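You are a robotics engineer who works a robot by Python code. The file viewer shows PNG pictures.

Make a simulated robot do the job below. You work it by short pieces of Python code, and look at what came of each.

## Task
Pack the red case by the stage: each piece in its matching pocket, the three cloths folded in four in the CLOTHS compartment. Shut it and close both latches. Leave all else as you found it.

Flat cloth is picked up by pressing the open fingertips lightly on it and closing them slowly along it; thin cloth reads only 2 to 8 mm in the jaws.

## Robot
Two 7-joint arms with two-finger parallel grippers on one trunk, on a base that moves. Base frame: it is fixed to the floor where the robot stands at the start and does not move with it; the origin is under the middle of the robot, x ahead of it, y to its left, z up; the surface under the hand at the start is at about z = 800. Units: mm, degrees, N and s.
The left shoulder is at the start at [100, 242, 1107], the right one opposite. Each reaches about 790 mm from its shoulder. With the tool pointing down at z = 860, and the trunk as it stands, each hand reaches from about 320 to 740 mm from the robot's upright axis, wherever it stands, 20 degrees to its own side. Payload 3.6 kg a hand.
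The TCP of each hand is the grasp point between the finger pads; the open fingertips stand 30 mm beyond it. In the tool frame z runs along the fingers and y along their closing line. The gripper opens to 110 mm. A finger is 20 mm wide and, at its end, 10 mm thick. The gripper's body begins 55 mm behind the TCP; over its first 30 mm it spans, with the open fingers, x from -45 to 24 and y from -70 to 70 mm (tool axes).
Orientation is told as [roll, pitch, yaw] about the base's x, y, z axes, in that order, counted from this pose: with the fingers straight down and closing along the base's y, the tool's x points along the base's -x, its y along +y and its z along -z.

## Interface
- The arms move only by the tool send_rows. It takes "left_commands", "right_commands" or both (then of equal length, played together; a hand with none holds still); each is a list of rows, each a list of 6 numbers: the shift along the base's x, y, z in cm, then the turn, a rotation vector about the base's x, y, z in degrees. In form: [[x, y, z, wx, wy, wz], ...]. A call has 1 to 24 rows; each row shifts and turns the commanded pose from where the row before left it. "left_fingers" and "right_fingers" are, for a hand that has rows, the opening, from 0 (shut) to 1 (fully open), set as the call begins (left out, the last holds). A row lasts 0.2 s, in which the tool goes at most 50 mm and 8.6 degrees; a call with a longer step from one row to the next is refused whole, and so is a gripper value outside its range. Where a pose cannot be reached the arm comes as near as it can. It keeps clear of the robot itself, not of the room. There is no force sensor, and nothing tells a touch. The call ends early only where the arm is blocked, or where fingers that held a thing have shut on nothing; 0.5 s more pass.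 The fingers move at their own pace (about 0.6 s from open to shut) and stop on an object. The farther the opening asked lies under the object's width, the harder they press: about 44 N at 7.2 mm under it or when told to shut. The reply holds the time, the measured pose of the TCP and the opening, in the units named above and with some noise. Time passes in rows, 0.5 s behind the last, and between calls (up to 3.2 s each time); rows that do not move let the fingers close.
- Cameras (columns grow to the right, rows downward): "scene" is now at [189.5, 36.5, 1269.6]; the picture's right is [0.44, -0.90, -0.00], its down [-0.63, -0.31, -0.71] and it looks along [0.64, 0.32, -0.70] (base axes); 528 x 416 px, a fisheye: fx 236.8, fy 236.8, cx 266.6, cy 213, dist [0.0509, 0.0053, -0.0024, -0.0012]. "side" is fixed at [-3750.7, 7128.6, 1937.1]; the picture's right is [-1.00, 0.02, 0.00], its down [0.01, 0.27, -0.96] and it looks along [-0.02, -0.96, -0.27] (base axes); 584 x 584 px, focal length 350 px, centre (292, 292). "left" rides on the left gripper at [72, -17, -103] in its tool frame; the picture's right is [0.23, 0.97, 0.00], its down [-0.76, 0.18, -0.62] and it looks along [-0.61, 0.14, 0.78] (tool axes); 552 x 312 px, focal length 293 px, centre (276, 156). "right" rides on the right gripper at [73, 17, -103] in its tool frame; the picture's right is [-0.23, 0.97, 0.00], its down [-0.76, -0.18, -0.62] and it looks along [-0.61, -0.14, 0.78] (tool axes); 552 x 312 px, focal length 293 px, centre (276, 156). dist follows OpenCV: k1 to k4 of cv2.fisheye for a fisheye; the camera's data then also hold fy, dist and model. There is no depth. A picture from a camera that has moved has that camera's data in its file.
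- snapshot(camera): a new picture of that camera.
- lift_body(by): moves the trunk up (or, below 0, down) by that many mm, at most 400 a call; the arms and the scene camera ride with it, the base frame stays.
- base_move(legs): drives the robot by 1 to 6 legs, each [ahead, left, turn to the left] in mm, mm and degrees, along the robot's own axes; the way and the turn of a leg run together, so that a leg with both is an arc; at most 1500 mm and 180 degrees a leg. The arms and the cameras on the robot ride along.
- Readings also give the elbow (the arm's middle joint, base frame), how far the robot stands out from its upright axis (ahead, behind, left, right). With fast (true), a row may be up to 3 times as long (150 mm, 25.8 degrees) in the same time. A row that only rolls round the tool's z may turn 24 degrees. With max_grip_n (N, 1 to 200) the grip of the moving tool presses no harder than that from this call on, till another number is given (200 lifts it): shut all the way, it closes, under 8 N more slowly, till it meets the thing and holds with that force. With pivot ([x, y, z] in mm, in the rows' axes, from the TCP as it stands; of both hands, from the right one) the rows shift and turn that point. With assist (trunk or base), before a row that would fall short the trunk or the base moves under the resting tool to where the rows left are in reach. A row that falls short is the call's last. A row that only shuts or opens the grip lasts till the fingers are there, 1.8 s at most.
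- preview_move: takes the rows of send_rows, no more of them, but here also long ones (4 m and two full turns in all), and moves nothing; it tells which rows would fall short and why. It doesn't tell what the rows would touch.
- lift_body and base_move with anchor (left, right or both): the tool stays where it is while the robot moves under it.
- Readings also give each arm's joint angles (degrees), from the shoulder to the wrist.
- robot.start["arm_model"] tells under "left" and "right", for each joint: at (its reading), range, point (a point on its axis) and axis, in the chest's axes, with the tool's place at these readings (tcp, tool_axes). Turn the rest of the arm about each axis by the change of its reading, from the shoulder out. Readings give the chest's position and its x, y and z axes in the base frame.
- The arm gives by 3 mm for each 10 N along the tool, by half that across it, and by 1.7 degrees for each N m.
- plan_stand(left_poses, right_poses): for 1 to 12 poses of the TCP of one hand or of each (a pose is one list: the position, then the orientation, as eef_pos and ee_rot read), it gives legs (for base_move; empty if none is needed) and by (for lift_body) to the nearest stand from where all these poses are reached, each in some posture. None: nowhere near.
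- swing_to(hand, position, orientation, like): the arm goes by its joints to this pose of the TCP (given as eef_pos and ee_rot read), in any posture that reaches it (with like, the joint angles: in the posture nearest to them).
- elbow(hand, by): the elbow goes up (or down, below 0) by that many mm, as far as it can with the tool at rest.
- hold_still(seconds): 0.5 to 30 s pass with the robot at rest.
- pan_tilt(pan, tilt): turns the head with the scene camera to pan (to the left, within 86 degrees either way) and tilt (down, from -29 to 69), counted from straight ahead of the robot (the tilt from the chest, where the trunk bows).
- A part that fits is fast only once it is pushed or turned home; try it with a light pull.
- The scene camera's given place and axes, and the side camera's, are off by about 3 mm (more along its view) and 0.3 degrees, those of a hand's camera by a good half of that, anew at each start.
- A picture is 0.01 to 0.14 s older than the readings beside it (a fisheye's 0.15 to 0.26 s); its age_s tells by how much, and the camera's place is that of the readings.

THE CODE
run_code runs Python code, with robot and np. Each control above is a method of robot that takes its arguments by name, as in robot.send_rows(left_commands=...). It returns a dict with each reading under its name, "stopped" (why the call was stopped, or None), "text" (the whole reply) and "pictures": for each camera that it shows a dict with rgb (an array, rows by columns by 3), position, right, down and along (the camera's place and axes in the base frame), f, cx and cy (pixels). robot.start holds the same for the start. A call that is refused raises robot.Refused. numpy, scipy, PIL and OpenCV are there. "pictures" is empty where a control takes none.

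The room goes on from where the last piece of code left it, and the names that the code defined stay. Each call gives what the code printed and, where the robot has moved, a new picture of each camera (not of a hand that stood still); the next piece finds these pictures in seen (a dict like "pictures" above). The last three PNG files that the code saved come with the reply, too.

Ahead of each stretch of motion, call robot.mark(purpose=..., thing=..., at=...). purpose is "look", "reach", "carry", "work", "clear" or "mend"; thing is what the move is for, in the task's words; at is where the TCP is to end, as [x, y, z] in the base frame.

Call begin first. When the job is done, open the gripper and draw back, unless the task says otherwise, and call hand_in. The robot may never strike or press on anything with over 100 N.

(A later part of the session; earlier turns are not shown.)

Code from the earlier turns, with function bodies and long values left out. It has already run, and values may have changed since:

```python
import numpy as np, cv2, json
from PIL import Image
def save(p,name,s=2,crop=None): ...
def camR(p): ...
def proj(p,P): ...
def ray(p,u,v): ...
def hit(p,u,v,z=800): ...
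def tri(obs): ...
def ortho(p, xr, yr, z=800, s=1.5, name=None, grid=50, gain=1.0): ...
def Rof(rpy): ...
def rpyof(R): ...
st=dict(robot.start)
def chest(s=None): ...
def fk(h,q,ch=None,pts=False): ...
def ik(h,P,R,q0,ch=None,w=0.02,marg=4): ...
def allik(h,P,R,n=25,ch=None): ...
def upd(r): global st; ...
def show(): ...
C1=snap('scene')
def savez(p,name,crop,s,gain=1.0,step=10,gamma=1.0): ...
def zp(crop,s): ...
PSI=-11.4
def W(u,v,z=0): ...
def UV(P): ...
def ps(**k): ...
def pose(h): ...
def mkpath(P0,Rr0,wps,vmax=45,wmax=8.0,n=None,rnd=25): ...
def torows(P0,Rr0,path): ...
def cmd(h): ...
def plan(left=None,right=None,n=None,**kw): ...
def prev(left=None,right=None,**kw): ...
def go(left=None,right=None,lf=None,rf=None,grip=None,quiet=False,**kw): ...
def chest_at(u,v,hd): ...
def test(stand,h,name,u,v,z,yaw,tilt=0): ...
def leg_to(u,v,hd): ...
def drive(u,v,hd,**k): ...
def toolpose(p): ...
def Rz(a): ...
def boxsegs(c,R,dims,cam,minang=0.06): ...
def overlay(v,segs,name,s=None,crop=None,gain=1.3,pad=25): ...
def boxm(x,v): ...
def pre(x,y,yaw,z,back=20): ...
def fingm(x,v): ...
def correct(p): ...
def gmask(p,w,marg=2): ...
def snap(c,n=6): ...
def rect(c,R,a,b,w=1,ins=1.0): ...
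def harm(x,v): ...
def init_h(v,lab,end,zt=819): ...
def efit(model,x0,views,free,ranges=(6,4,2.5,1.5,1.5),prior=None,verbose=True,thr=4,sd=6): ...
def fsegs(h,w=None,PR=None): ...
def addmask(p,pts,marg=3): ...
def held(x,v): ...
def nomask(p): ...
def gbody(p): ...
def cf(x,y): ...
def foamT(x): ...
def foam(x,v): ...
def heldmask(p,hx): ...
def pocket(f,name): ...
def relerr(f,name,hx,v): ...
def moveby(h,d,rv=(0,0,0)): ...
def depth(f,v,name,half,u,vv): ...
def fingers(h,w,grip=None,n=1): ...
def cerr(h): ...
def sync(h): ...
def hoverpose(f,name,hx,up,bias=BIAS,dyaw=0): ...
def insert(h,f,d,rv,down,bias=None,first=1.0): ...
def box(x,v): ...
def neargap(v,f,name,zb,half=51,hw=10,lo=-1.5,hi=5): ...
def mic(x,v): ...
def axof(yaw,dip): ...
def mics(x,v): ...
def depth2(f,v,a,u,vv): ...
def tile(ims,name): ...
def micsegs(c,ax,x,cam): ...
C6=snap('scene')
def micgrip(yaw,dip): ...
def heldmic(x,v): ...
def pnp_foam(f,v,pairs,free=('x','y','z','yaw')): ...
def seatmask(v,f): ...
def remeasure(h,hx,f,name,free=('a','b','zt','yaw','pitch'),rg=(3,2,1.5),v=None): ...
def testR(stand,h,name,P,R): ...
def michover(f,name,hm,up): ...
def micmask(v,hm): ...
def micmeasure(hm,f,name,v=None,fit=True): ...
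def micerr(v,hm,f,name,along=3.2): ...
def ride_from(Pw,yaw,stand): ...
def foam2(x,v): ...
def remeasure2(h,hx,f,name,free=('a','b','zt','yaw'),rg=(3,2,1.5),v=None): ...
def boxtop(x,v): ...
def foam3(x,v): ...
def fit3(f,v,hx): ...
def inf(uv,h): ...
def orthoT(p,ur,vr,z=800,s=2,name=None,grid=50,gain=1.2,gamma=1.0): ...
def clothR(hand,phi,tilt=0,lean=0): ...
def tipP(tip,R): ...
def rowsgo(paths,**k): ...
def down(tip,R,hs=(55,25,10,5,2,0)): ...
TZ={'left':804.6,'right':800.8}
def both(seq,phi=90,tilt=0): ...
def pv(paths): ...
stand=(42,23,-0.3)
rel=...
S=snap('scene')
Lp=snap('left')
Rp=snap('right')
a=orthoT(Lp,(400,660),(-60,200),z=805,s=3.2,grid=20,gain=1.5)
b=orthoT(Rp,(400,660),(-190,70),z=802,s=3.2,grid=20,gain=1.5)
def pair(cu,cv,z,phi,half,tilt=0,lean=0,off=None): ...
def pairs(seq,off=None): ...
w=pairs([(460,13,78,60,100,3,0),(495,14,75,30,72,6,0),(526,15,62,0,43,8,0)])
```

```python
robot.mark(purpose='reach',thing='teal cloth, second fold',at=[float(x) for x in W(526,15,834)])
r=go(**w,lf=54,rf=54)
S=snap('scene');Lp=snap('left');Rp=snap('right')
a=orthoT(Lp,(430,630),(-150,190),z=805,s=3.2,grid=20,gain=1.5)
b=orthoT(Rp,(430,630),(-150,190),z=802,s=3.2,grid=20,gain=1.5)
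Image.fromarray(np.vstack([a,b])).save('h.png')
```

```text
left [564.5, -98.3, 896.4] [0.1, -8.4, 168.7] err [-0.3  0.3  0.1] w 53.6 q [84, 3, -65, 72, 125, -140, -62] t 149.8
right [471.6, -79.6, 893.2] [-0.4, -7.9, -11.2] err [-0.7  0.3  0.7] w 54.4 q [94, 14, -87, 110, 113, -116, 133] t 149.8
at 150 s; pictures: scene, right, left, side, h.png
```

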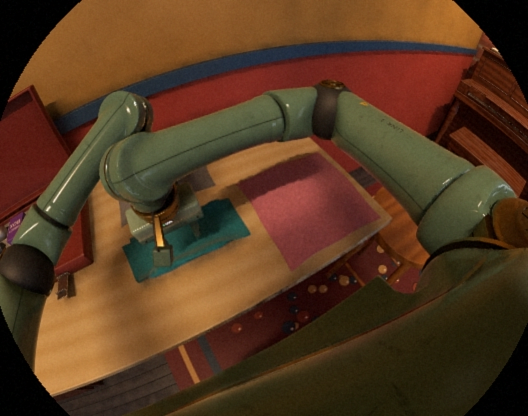

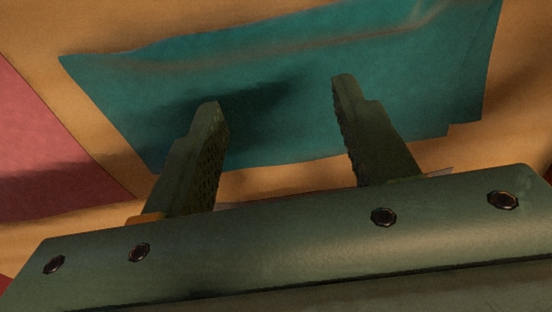

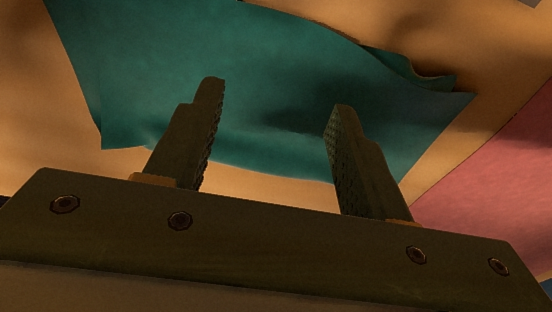

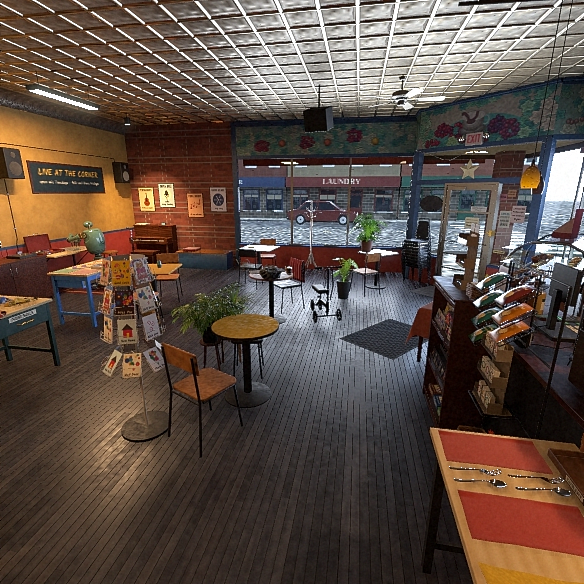

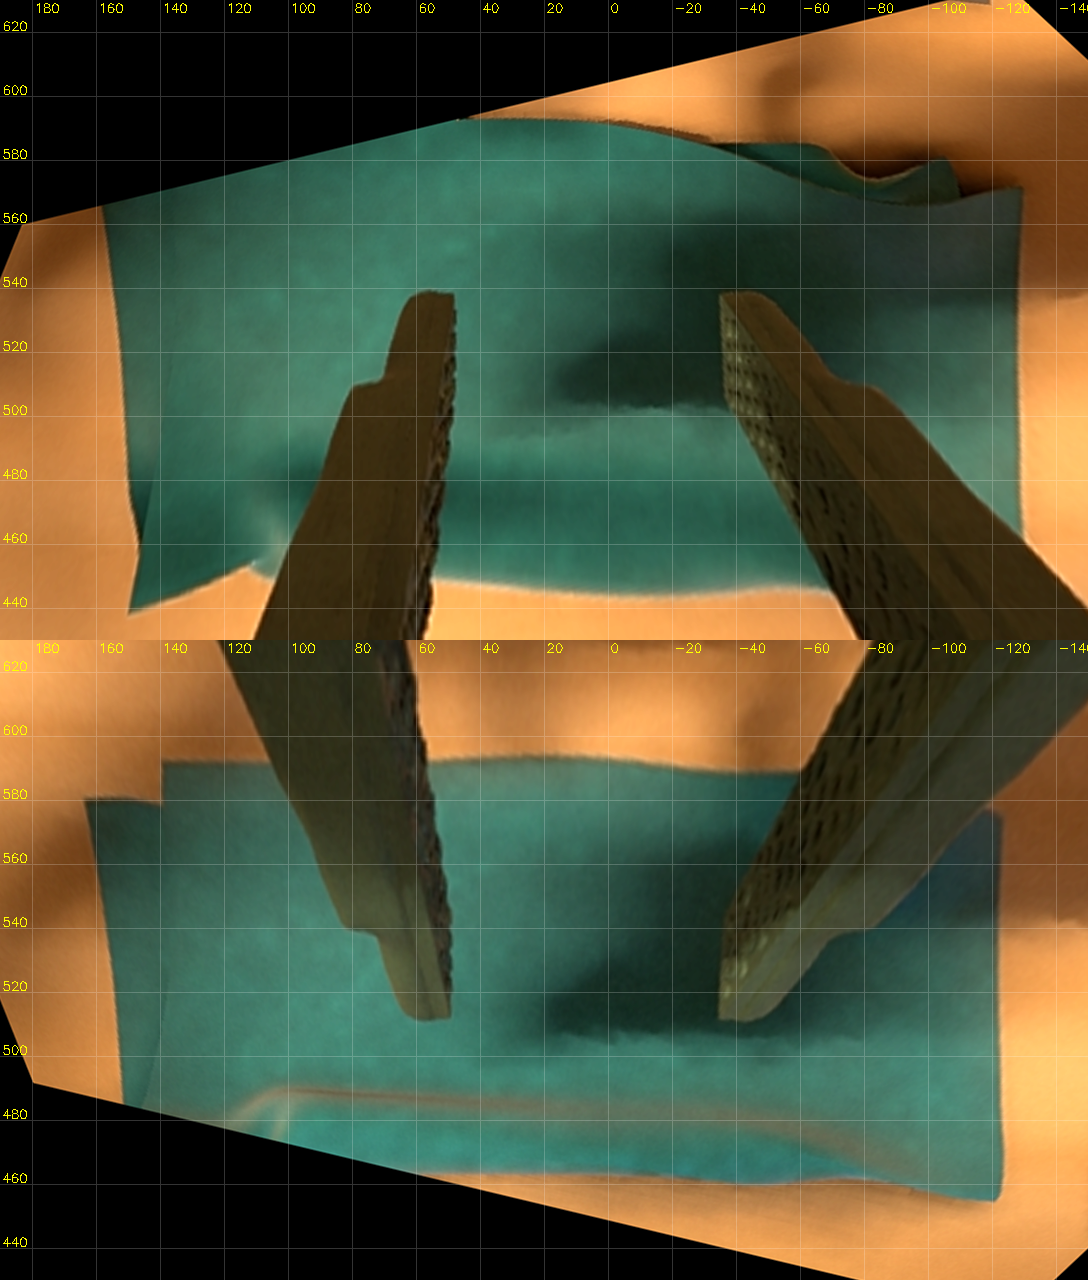

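```python
OFF={'left':[0,-1.5,0],'right':[1,2.5,0]}
w=pairs([(526,15,z,0,43,8,0) for z in(40,18,8,4,2)],OFF)
r=rowsgo(w)
r=rowsgo(pairs([(526,15,2,0,43,8,0)],OFF))
```

```text
left [572.9  13.6 837.8] err [-0.2  0.2  1.5] w 53.6 q [76, 2, -63, 70, 112, -135, -70] 151.2
right [479.1  18.1 833.3] err [-0.6  0.7  0.8] w 54.4 q [86, 14, -89, 107, 102, -113, 129] 151.2
left [572.9  13.6 837.8] err [-0.2  0.2  1.5] w 53.6 q [76, 2, -63, 70, 112, -135, -70] 151.5
right [479.5  18.  832.9] err [-0.2  0.6  0.4] w 54.4 q [86, 14, -89, 107, 102, -113, 129] 151.5
at 152 s; pictures: scene, right, left, side
```

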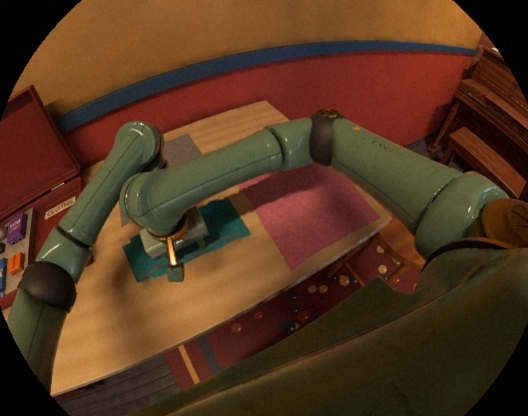

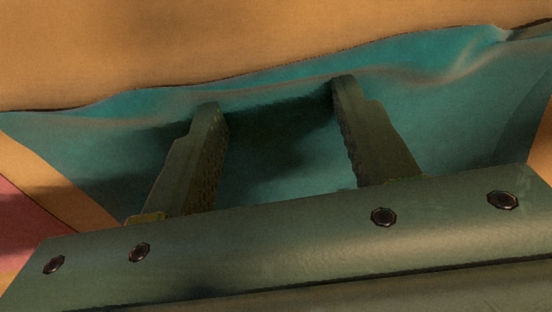

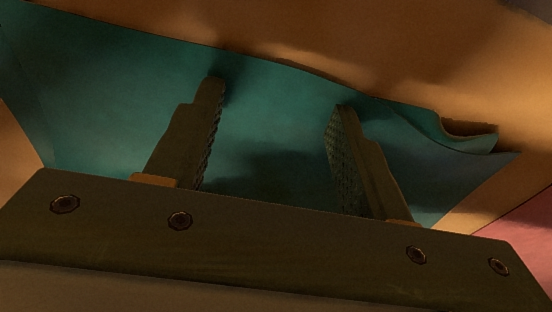

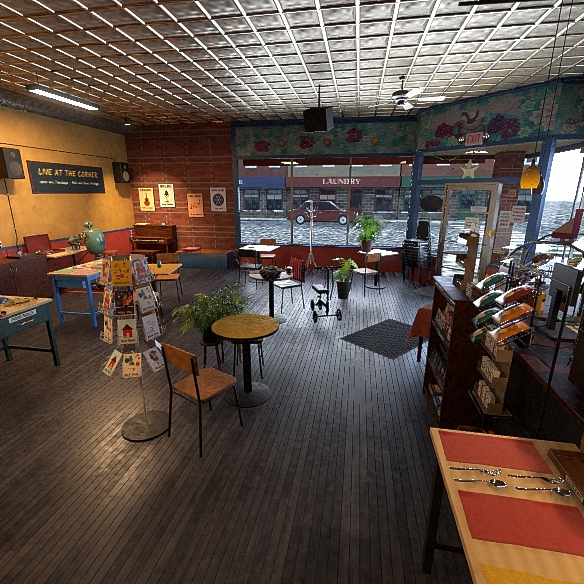

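```python
OFF={'left':[0,-1.5,-0.4],'right':[1,2.5,-1.7]}
r=rowsgo(pairs([(526,15,2,0,43,8,0)],OFF))
e=[cerr(h)[2] for h in('left','right')]
if min(e)>1.3:
    robot.mark(purpose='work',thing='teal cloth, second fold',at=[float(x) for x in W(526,15,834)])
    r=rowsgo(pairs([(526,15,2,0,43,8,0)]*9,OFF),left_fingers=0,right_fingers=0,max_grip_n=7.5)
    Lp=snap('left');Rp=snap('right')
    Image.fromarray(np.vstack([cv2.resize(x['rgb'],None,fx=2,fy=2,interpolation=cv2.INTER_CUBIC) for x in (Lp,Rp)])).save('h.png')
```

```text
left [573.1  13.8 837.7] err [-0.   0.4  1.8] w 53.6 q [76, 2, -63, 70, 112, -135, -70] 152.2
right [478.7  17.6 831.8] err [-1.1  0.3  1. ] w 54.4 q [85, 14, -89, 107, 102, -113, 129] 152.2
at 152 s; pictures: scene, side
```

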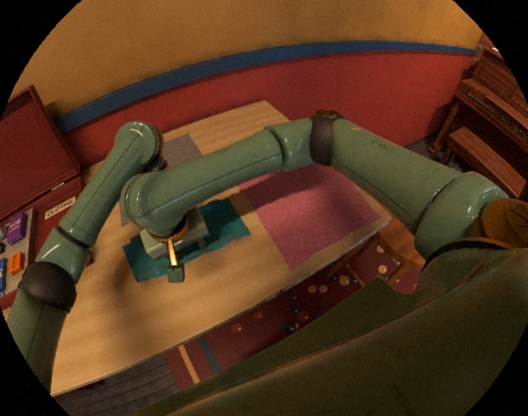

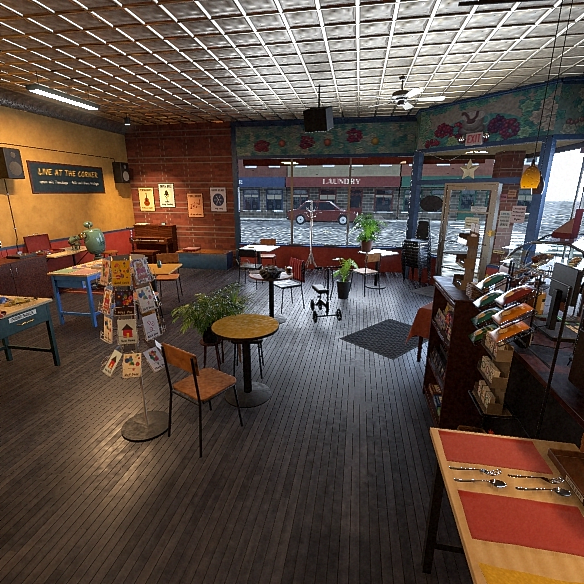

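```python
OFF={'left':[0,-1.5,-0.4],'right':[1,2.5,-2.5]}
robot.mark(purpose='work',thing='teal cloth, second fold',at=[float(x) for x in W(526,15,834)])
r=rowsgo(pairs([(526,15,2,0,43,8,0)]*9,OFF),left_fingers=0,right_fingers=0,max_grip_n=7.5)
Lp=snap('left');Rp=snap('right')
Image.fromarray(np.vstack([cv2.resize(x['rgb'],None,fx=2,fy=2,interpolation=cv2.INTER_CUBIC) for x in (Lp,Rp)])).save('h.png')
```

```text
left [572.5  13.7 837.4] err [-0.6  0.4  1.5] w 11.7 q [75, 2, -63, 70, 112, -135, -70] 157.1
right [479.   17.6 831.6] err [-0.8  0.3  1.6] w 12.1 q [85, 14, -89, 107, 102, -112, 128] 157.1
at 157 s; pictures: scene, right, left, side, h.png
```

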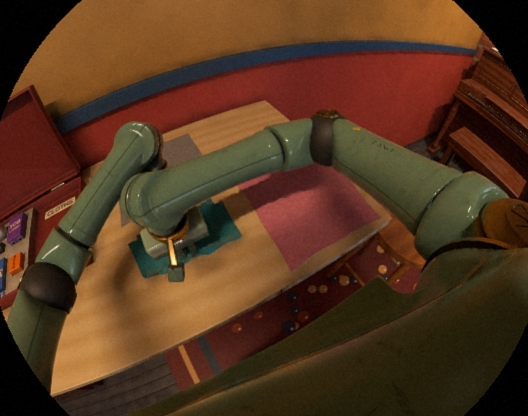

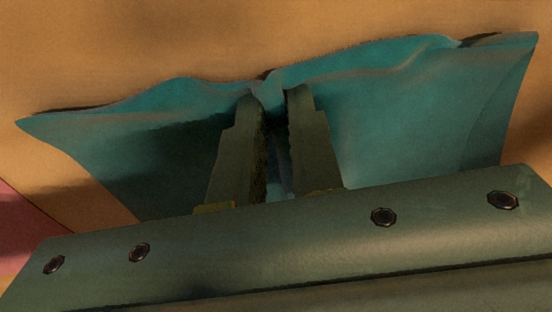

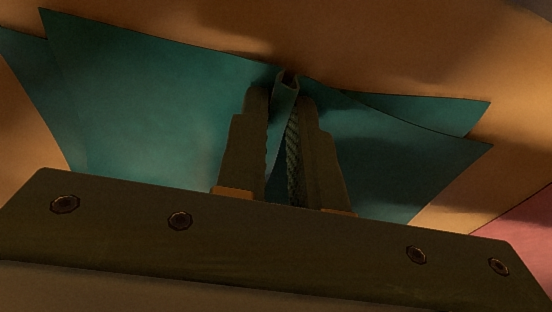

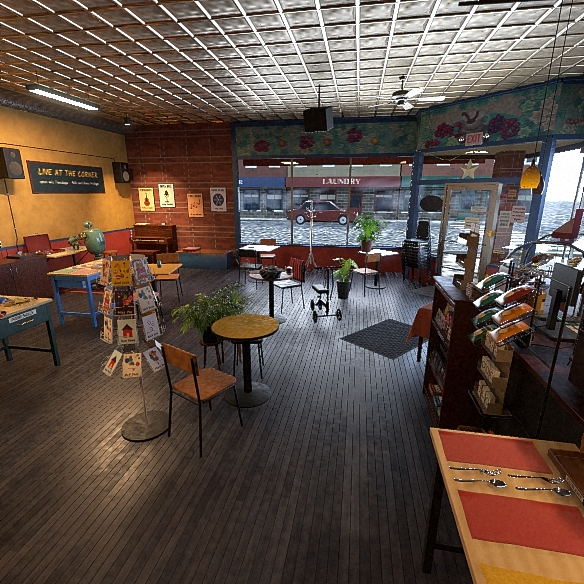

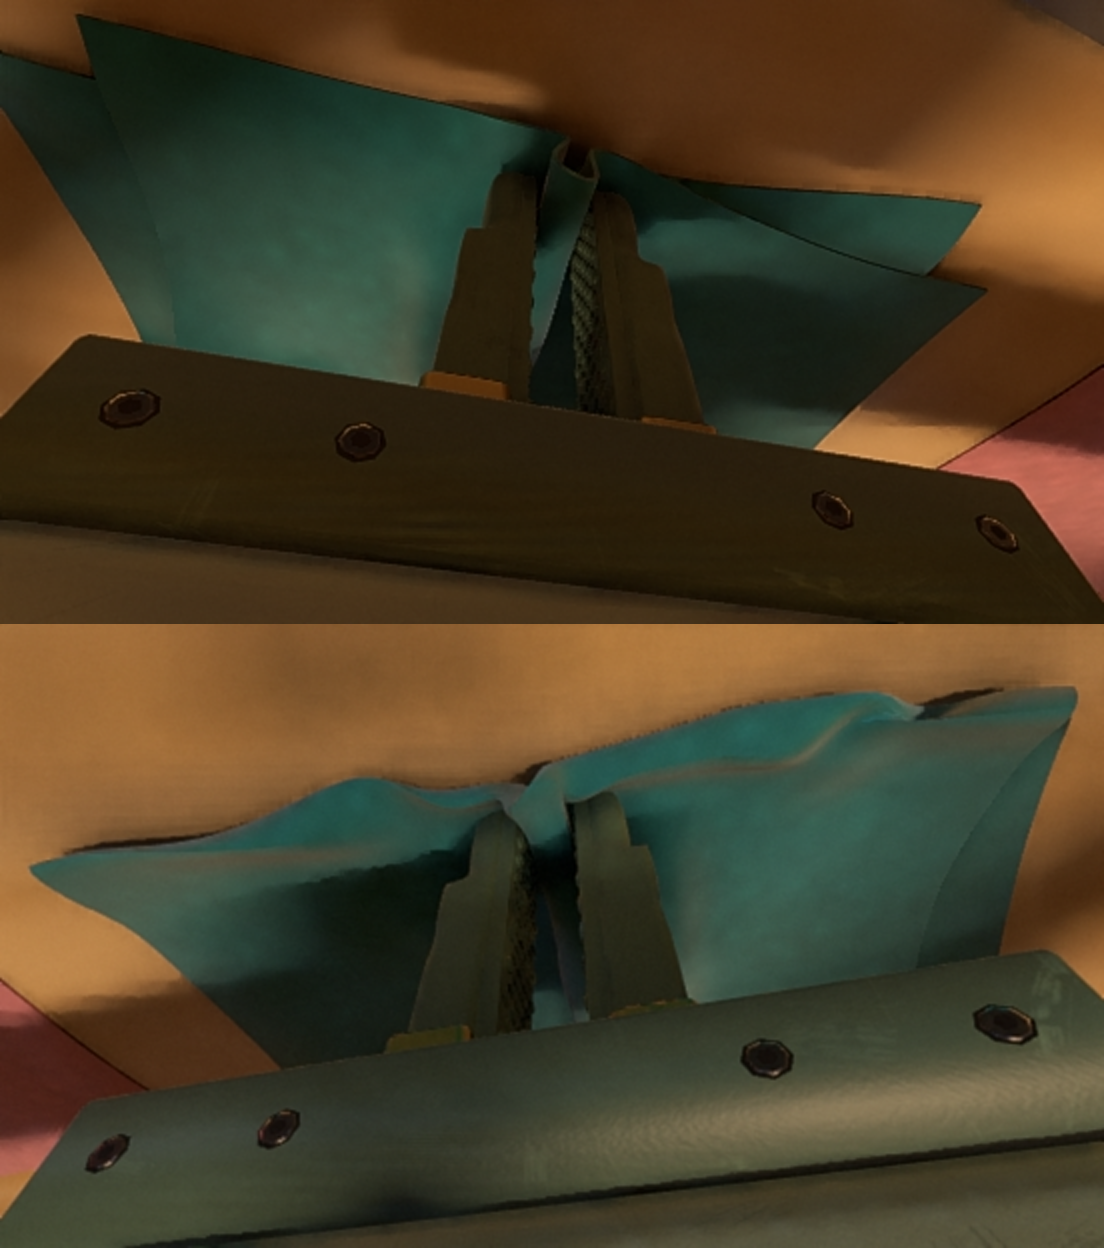

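```python
for nm,px in(('topL',(39,7)),('botL',(0,26)),('botR',(490,102)),('topR',(493,144))):
    print(nm,UV(hit(Lp,*px,804)).round(1))
savez(Lp,'h.png',(230,40,350,140),9,2.2,gamma=.8)
```

```text
topL [592.1 118.3 804. ]
botL [579.4 138.  804. ]
botR [594.8 -94.3 804. ]
topR [ 569.8 -117.6  804. ]
at 157 s; pictures: h.png
```

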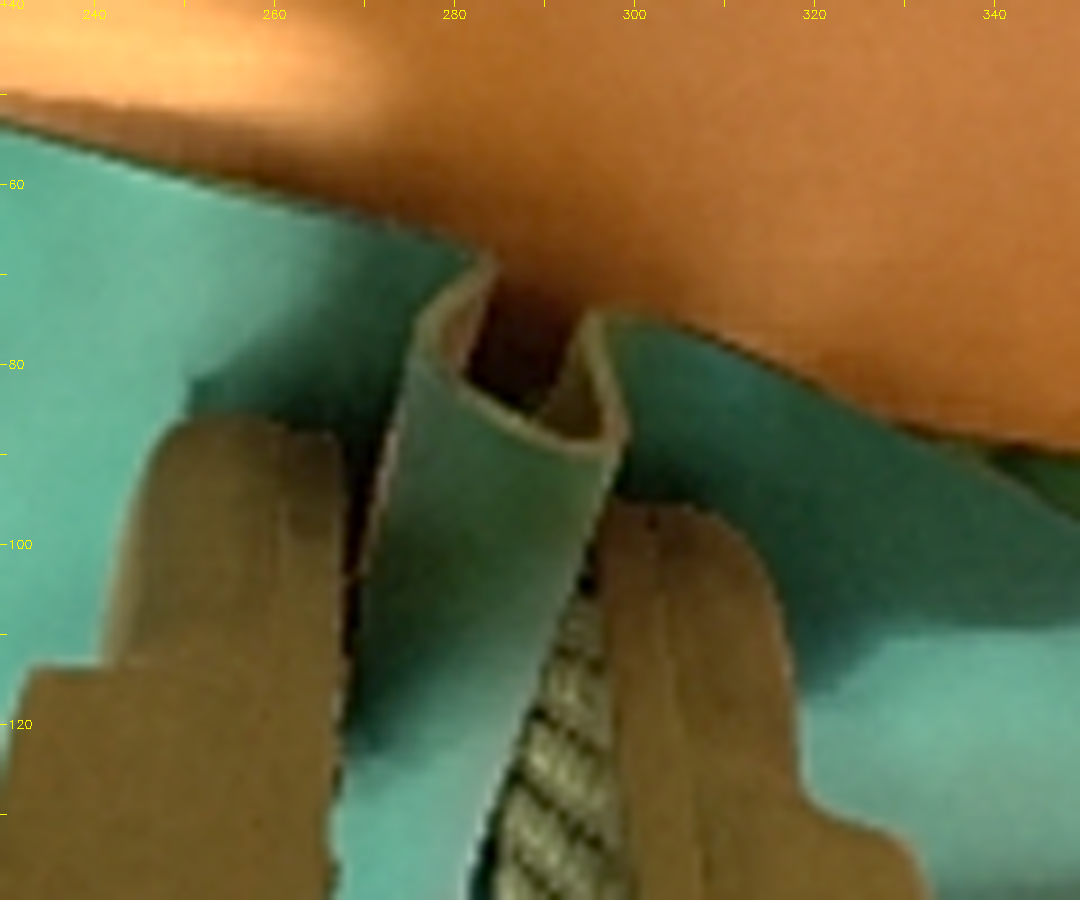

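```python
r=rowsgo(pairs([(526,15,2,0,43,8,0),(526,15,3,0,43,8,0)],OFF),left_fingers=0,right_fingers=0,max_grip_n=25)
if min(st['left_grip_width'],st['right_grip_width'])>3.5:
    OFF={'left':[0,-1.5,0],'right':[1,2.5,-1.5]}
    robot.mark(purpose='work',thing='teal cloth, second fold',at=[float(x) for x in W(526,15,990)])
    r=rowsgo(pairs([(526,15,z,0,43,8,0) for z in(10,24,44,68,94,118,138,150,155)],OFF))
S=snap('scene');Lp=snap('left');Rp=snap('right')
Image.fromarray(np.vstack([cv2.resize(x['rgb'],None,fx=2,fy=2,interpolation=cv2.INTER_CUBIC) for x in (Lp,Rp)])).save('h.png')
savez(S,'sc.png',(60,100,300,330),4,1.3,step=20)
```

```text
left [572.   13.1 837.8] err [-1.2 -0.1  0.9] w 10.0 q [76, 2, -63, 70, 112, -135, -70] 157.9
right [479.2  17.7 831.9] err [-0.6  0.3  0.9] w 10.0 q [86, 14, -89, 107, 102, -112, 129] 157.9
left [572.6  14.  990.6] err [-0.4  0.6  1.3] w 9.9 q [100, 4, -71, 71, 143, -141, -58] 160.0
right [479.8  17.1 985. ] err [-0.1 -0.4  1. ] w 9.7 q [107, 14, -83, 108, 129, -120, 135] 160.0
at 160 s; pictures: scene, right, left, side, h.png, sc.png
```

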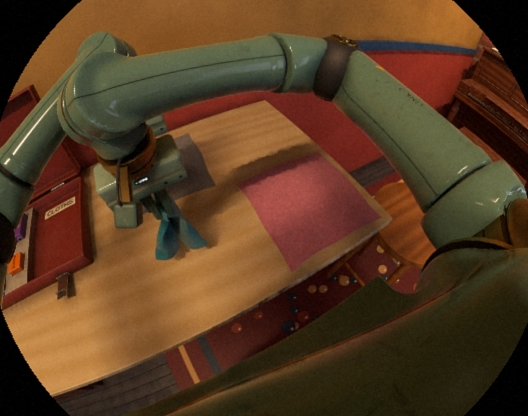

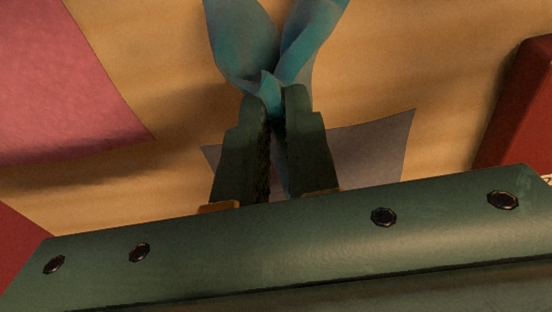

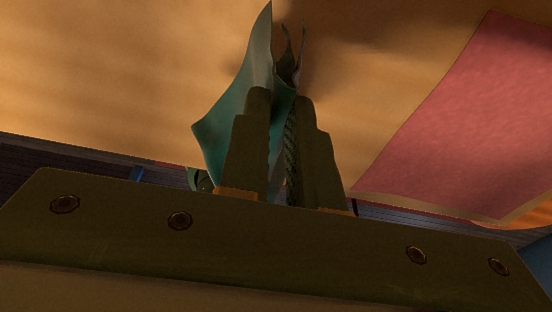

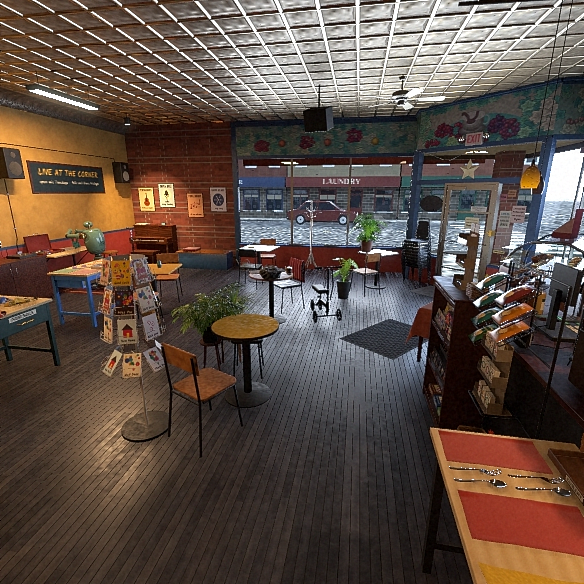

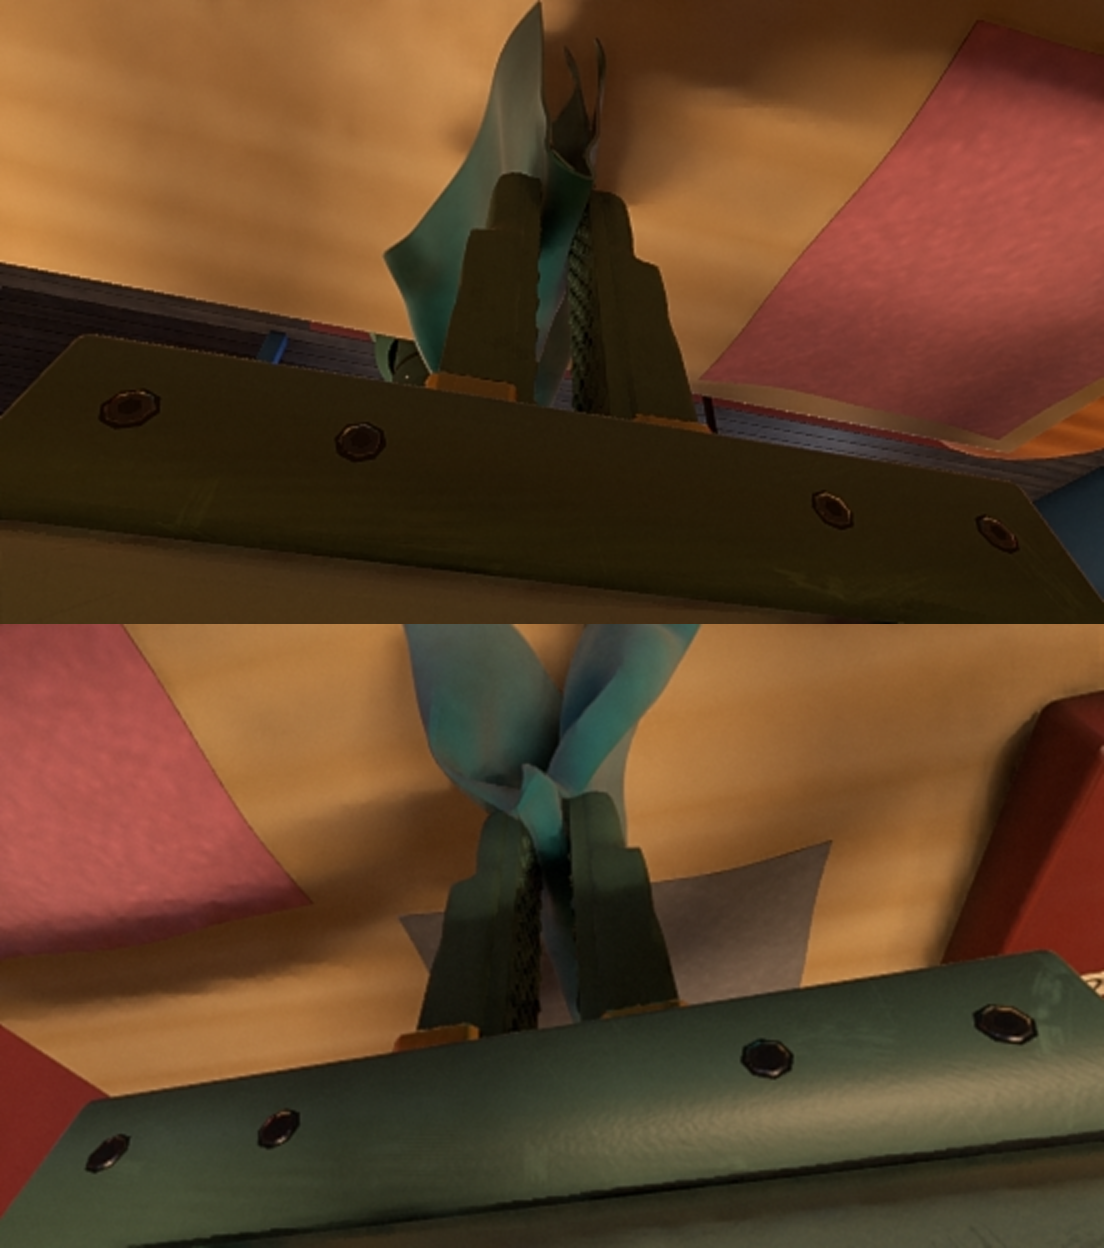

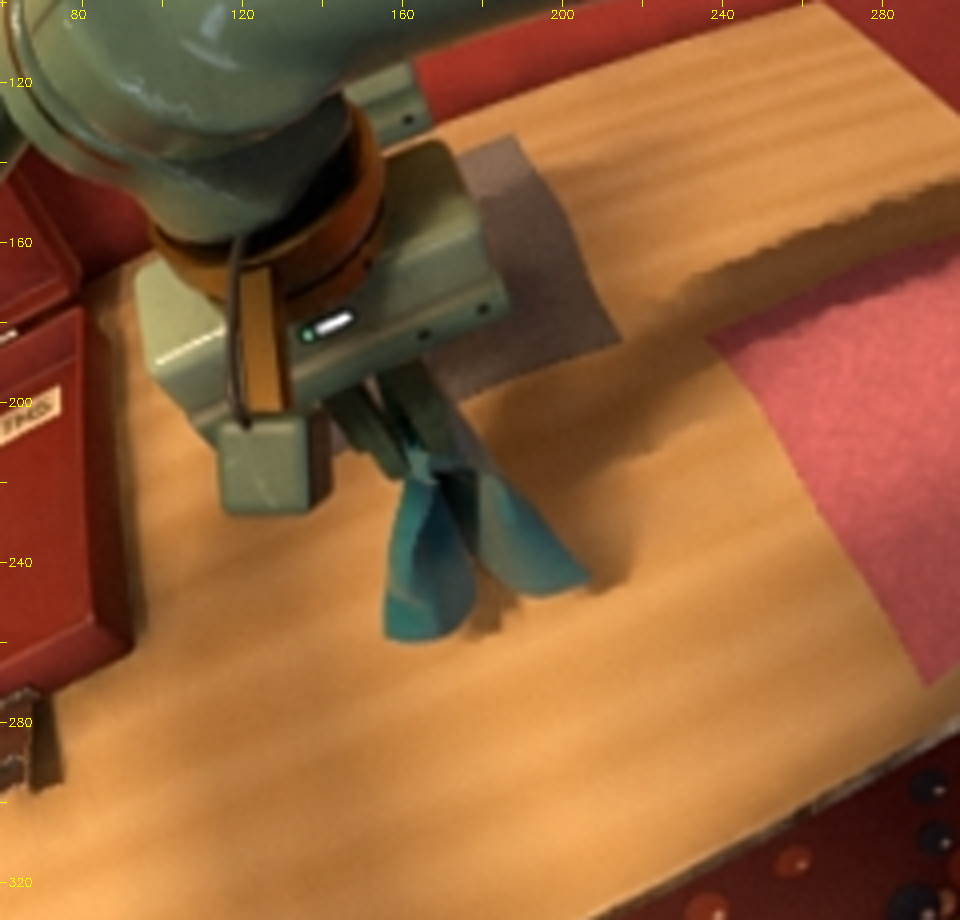

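```python
for n in('C1','C5','C6'):
    p=globals()[n];print(n,UV(p['position']).round(0),np.round(Rz(-PSI)@p['along'],2))
savez(C1,'a.png',(60,20,460,330),4,1.5,step=10,gamma=.8)
savez(C6,'b.png',(60,20,460,330),4,1.5,step=10,gamma=.8)
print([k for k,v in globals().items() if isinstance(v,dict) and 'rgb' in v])
```

```text
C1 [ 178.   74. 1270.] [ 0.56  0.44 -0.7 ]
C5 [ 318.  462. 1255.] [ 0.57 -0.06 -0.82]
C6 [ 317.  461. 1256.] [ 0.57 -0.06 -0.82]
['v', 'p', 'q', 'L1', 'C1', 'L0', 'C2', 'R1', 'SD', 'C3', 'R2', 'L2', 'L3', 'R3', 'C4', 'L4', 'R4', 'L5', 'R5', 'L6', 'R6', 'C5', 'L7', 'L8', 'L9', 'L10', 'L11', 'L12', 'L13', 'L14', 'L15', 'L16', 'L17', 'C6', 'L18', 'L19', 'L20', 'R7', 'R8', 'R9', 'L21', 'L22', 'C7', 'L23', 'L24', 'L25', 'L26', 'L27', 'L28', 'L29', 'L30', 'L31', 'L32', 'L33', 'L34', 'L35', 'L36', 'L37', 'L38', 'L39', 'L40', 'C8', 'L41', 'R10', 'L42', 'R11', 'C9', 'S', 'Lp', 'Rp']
at 160 s; pictures: a.png, b.png
```

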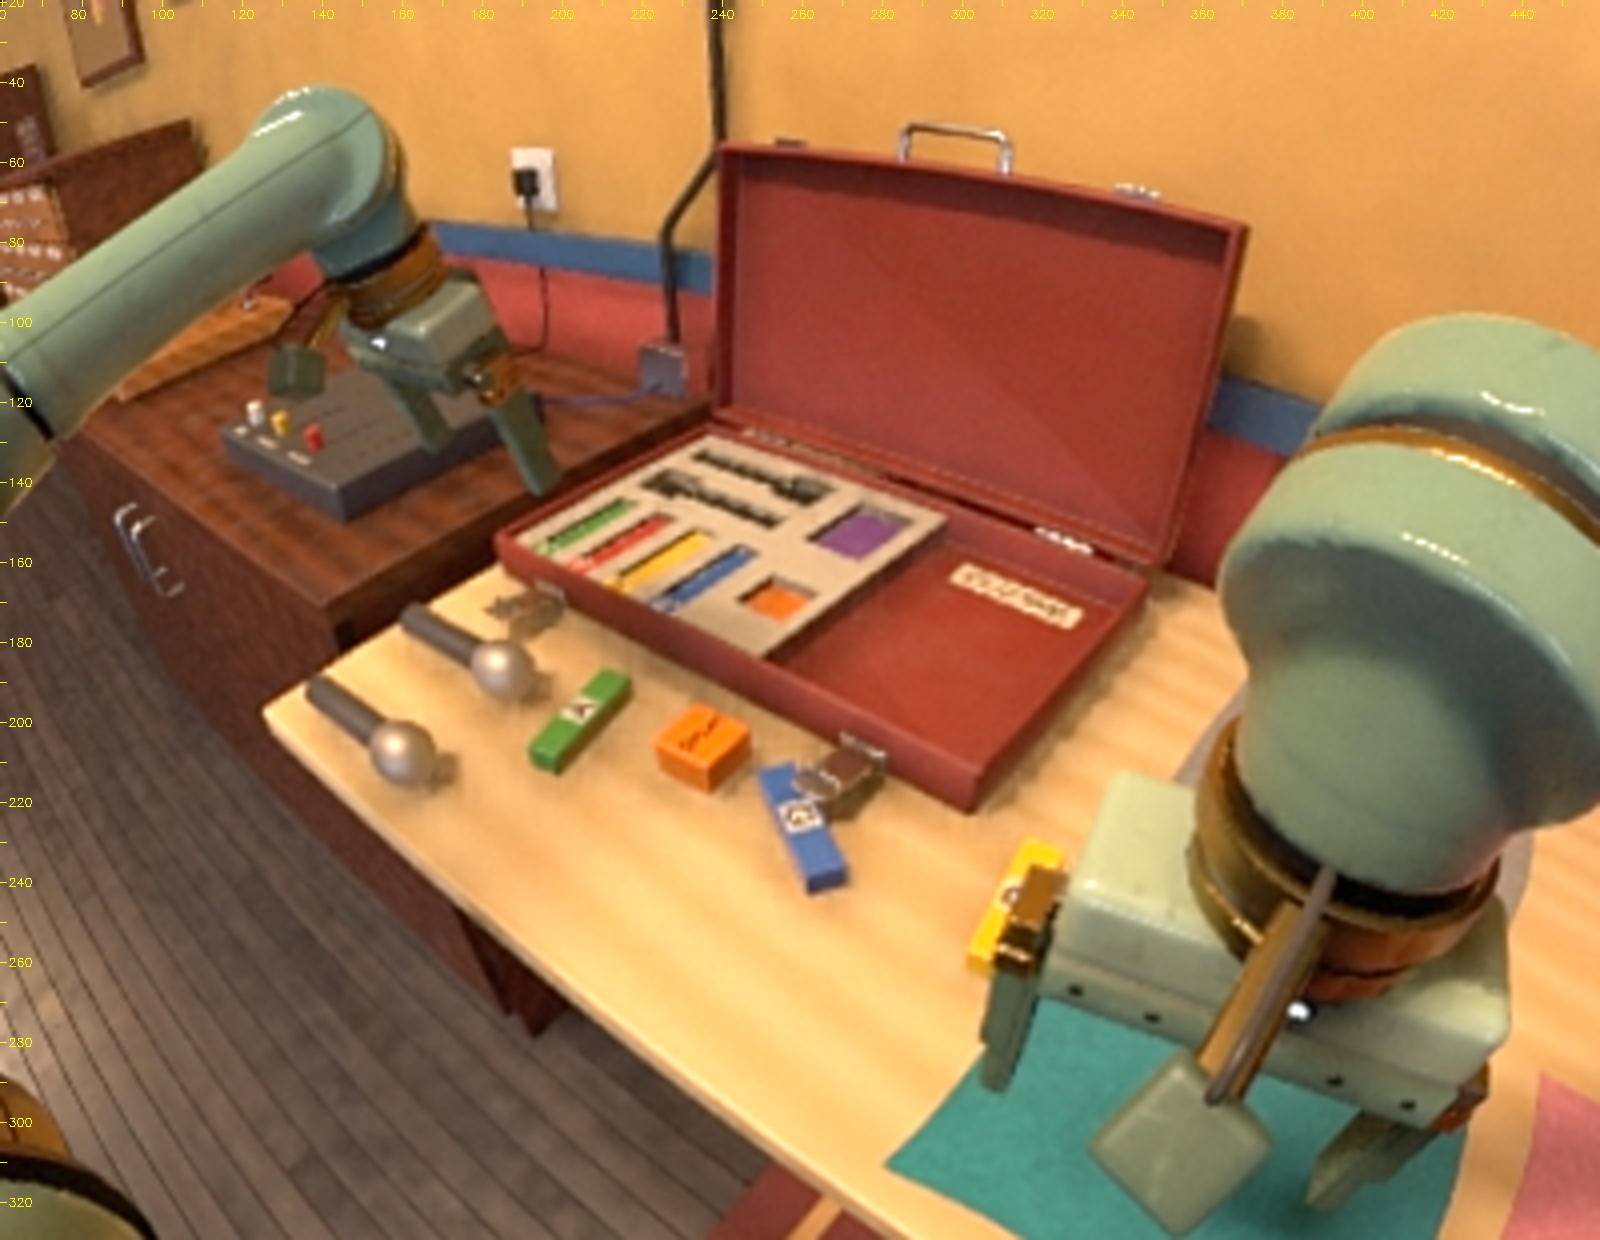

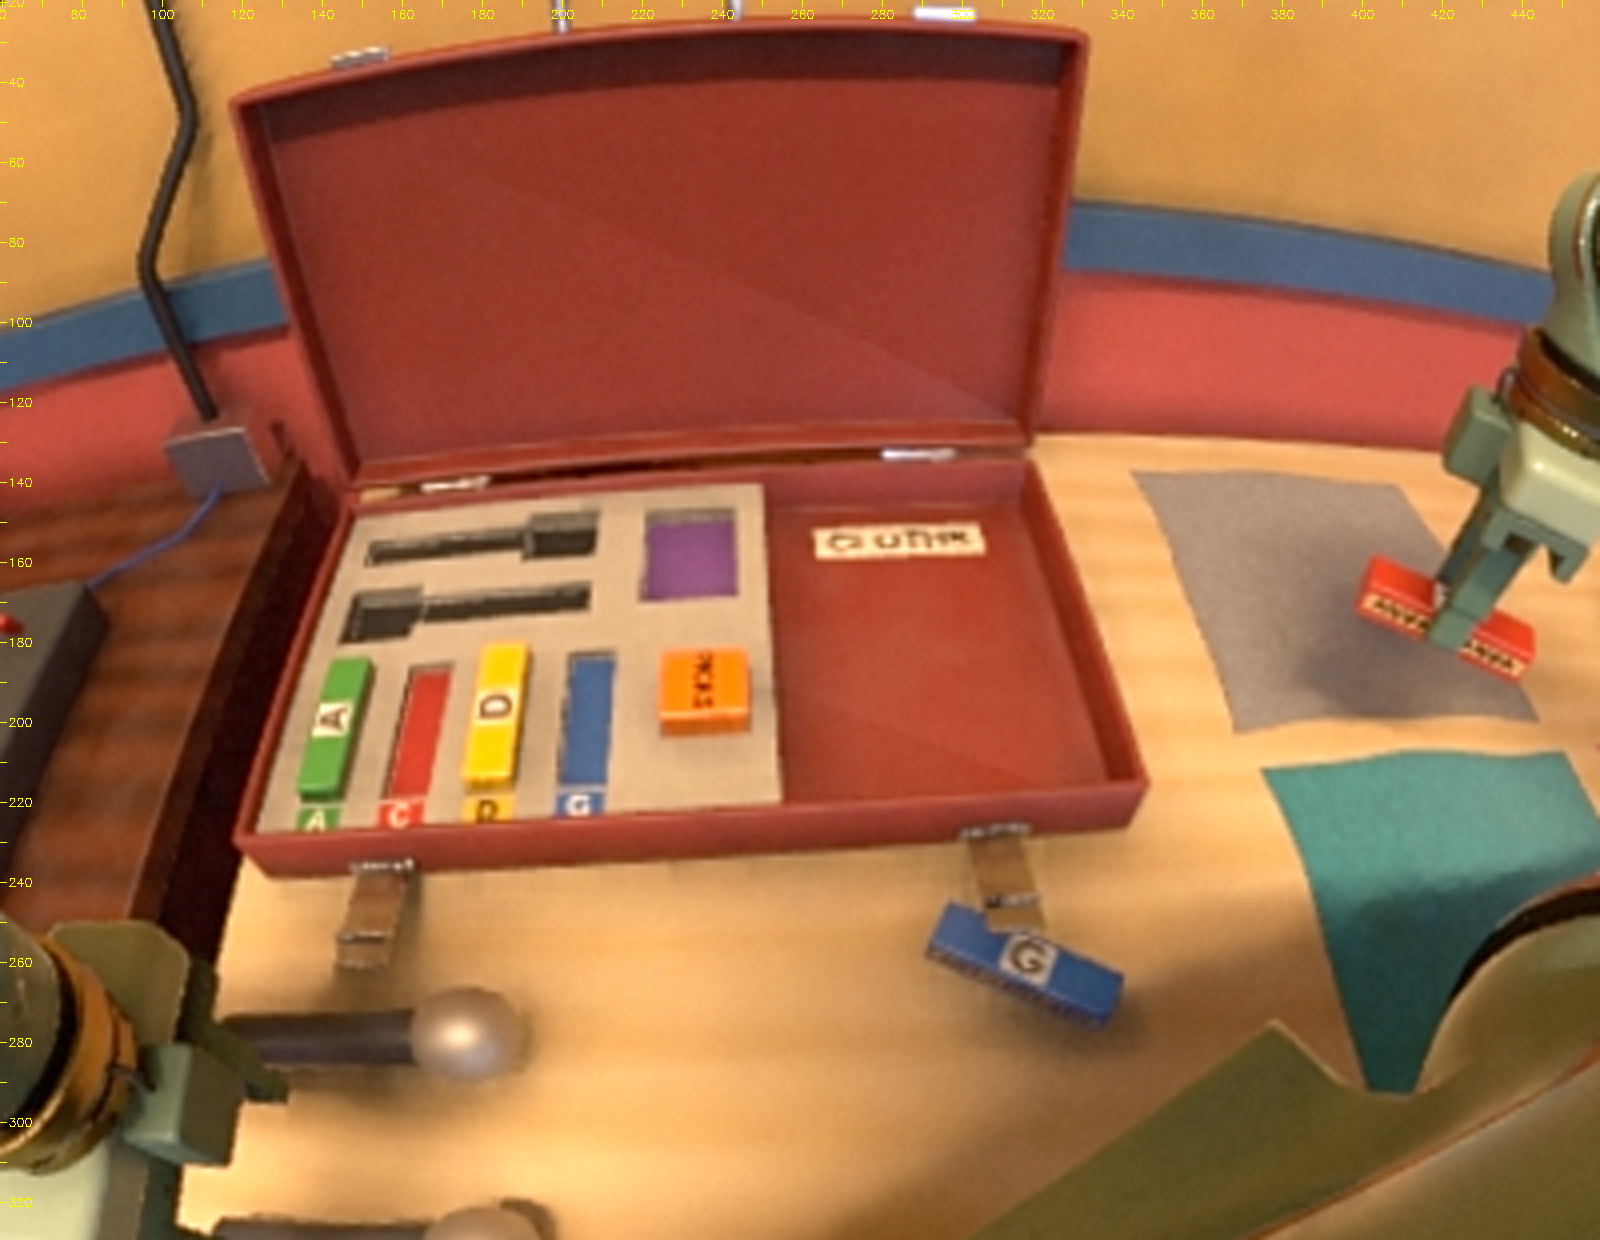

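```python
f=lambda x,y:(60+x/4-.5,20+y/4-.5)
pts={'lidTL':((720,146),(233,100)),'lidTR':((1240,228),(1086,35)),'FR':((978,778),(1148,783)),'BR':((1146,572),(1032,460)),'FL':((497,538),(235,832)),'lidBR':((1165,562),(1033,442)),'foamFR':((765,655),(780,800)),'foamBR':((948,512),(763,484)),'keepR':((1137,191),(945,13)),'keepL':((790,143),(360,58))}
for k,(a,b) in pts.items():
    try:
        r=tri([(C1,*f(*a)),(C6,*f(*b))])
    except Exception as e:
        print(e);break
    print(k,UV(r[0]).round(0) if isinstance(r,tuple) else UV(r).round(0),r[1] if isinstance(r,tuple) else '')
```

```text
lidTL [ 893.  758. 1143.] [array([ 0.1, -0. ]), array([-0.2,  0.1])]
lidTR [ 907.  262. 1141.] [array([-0., -0.]), array([-0.,  0.])]
FR [581. 260. 843.] [array([ 1. , -1.2]), array([-0.3,  1.8])]
BR [857. 266. 858.] [array([-0.3,  0.4]), array([ 0.1, -0.5])]
FL [582. 769. 844.] [array([ 1. , -0.8]), array([-0.6,  2. ])]
lidBR [882. 259. 858.] [array([-0.5,  0.7]), array([ 0.2, -1. ])]
foamFR [595. 458. 836.] [array([-0.3,  0.3]), array([ 0.1, -0.5])]
foamBR [851. 458. 847.] [array([-0.2,  0.3]), array([ 0. , -0.4])]
keepR [ 908.  346. 1149.] [array([-0.1,  0.4]), array([ 0. , -0.6])]
keepL [ 901.  678. 1149.] [array([0.1, 0.1]), array([-0.1, -0.1])]
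at 160 s; pictures: none, as the robot has not moved
```

```python
OFF={'left':[0,0,0],'right':[0,0,-1.5]}
w=pairs([(560,17,178,30,43.2,8,-5),(630,20,195,62,43.2,8,-12),(708,23,200,90,43.2,8,-18)],{'left':[0,-1.5,0],'right':[1,2.5,-1.5]})
t=prev(**w)
for s in[(815,365,200,90,43,8,-18),(815,365,120,90,43,8,-18),(665,365,20,90,43,8,-22),(620,365,20,90,43,8,-8)]:
    for h,(P,R) in pair(*s).items(): testR((140,365,0),h,s,P,R)
```

```text
13 every row is in reach
(140, 365, 0) left (815, 365, 200, 90, 43, 8, -18) [ 110.   11.  -81.   61.  114. -102.   -9.] 0.0 0.0
(140, 365, 0) right (815, 365, 200, 90, 43, 8, -18) [ 110.   11.  -81.   61.  114. -101.   -9.] 0.0 0.0
(140, 365, 0) left (815, 365, 120, 90, 43, 8, -18) [103.  13. -84.  65. 106. -93. -11.] 0.0 0.0
(140, 365, 0) right (815, 365, 120, 90, 43, 8, -18) [102.  13. -85.  65. 105. -92. -11.] 0.0 0.0
(140, 365, 0) left (665, 365, 20, 90, 43, 8, -22) [ 91.  27. -92. 110.  84. -92.  23.] 0.0 0.0
(140, 365, 0) right (665, 365, 20, 90, 43, 8, -22) [ 91.  27. -92. 110.  83. -91.  22.] 0.0 0.0
(140, 365, 0) left (620, 365, 20, 90, 43, 8, -8) [ 92.  27. -90. 109. 101. -95.  22.] 0.0 0.0
(140, 365, 0) right (620, 365, 20, 90, 43, 8, -8) [ 92.  27. -91. 109. 101. -95.  21.] 0.0 0.0
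at 161 s; pictures: scene, side
```

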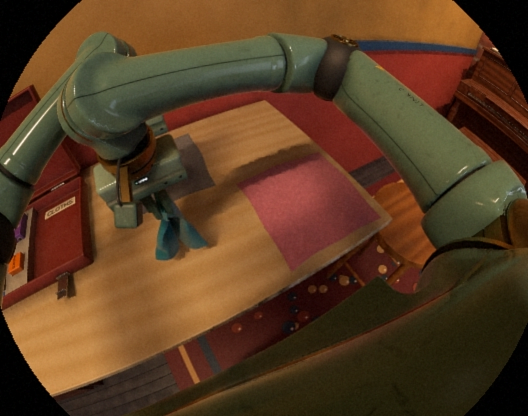

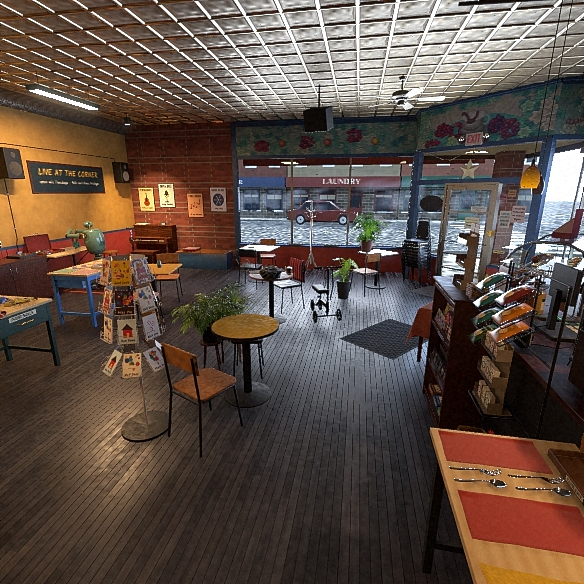

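```python
OFF={'left':[0,-0.5,0],'right':[0.5,1,-1.5]}
seq=[(526+182*t**1.4,15+8*t,155+45*min(1,1.6*t),90*t,43.2,8,-18*t) for t in np.linspace(0,1,7)[1:]]
w=pairs(seq,OFF)
robot.mark(purpose='carry',thing='teal cloth',at=[float(x) for x in W(805,365,1030)])
r=go(**w,wmax=7.5)
S=snap('scene');Lp=snap('left');Rp=snap('right')
Image.fromarray(np.vstack([cv2.resize(x['rgb'],None,fx=2,fy=2,interpolation=cv2.INTER_CUBIC) for x in (Lp,Rp)])).save('h.png')
savez(S,'sc.png',(40,40,300,270),4,1.3,step=20)
```

```text
left [699.1, -69.8, 1033.3] [18.2, -7.9, -103.9] err [ 0.3 -0.2  0.4] w 10.0 q [105, 13, -73, 67, 110, -108, -4] t 165.1
right [680.9, -161.1, 1027.6] [-18.1, -7.4, 81.1] err [-0.  0.  0.] w 2.4 q [92, 3, -47, 65, 97, -130, 0] t 165.1
at 165 s; pictures: scene, right, left, side, h.png, sc.png
```

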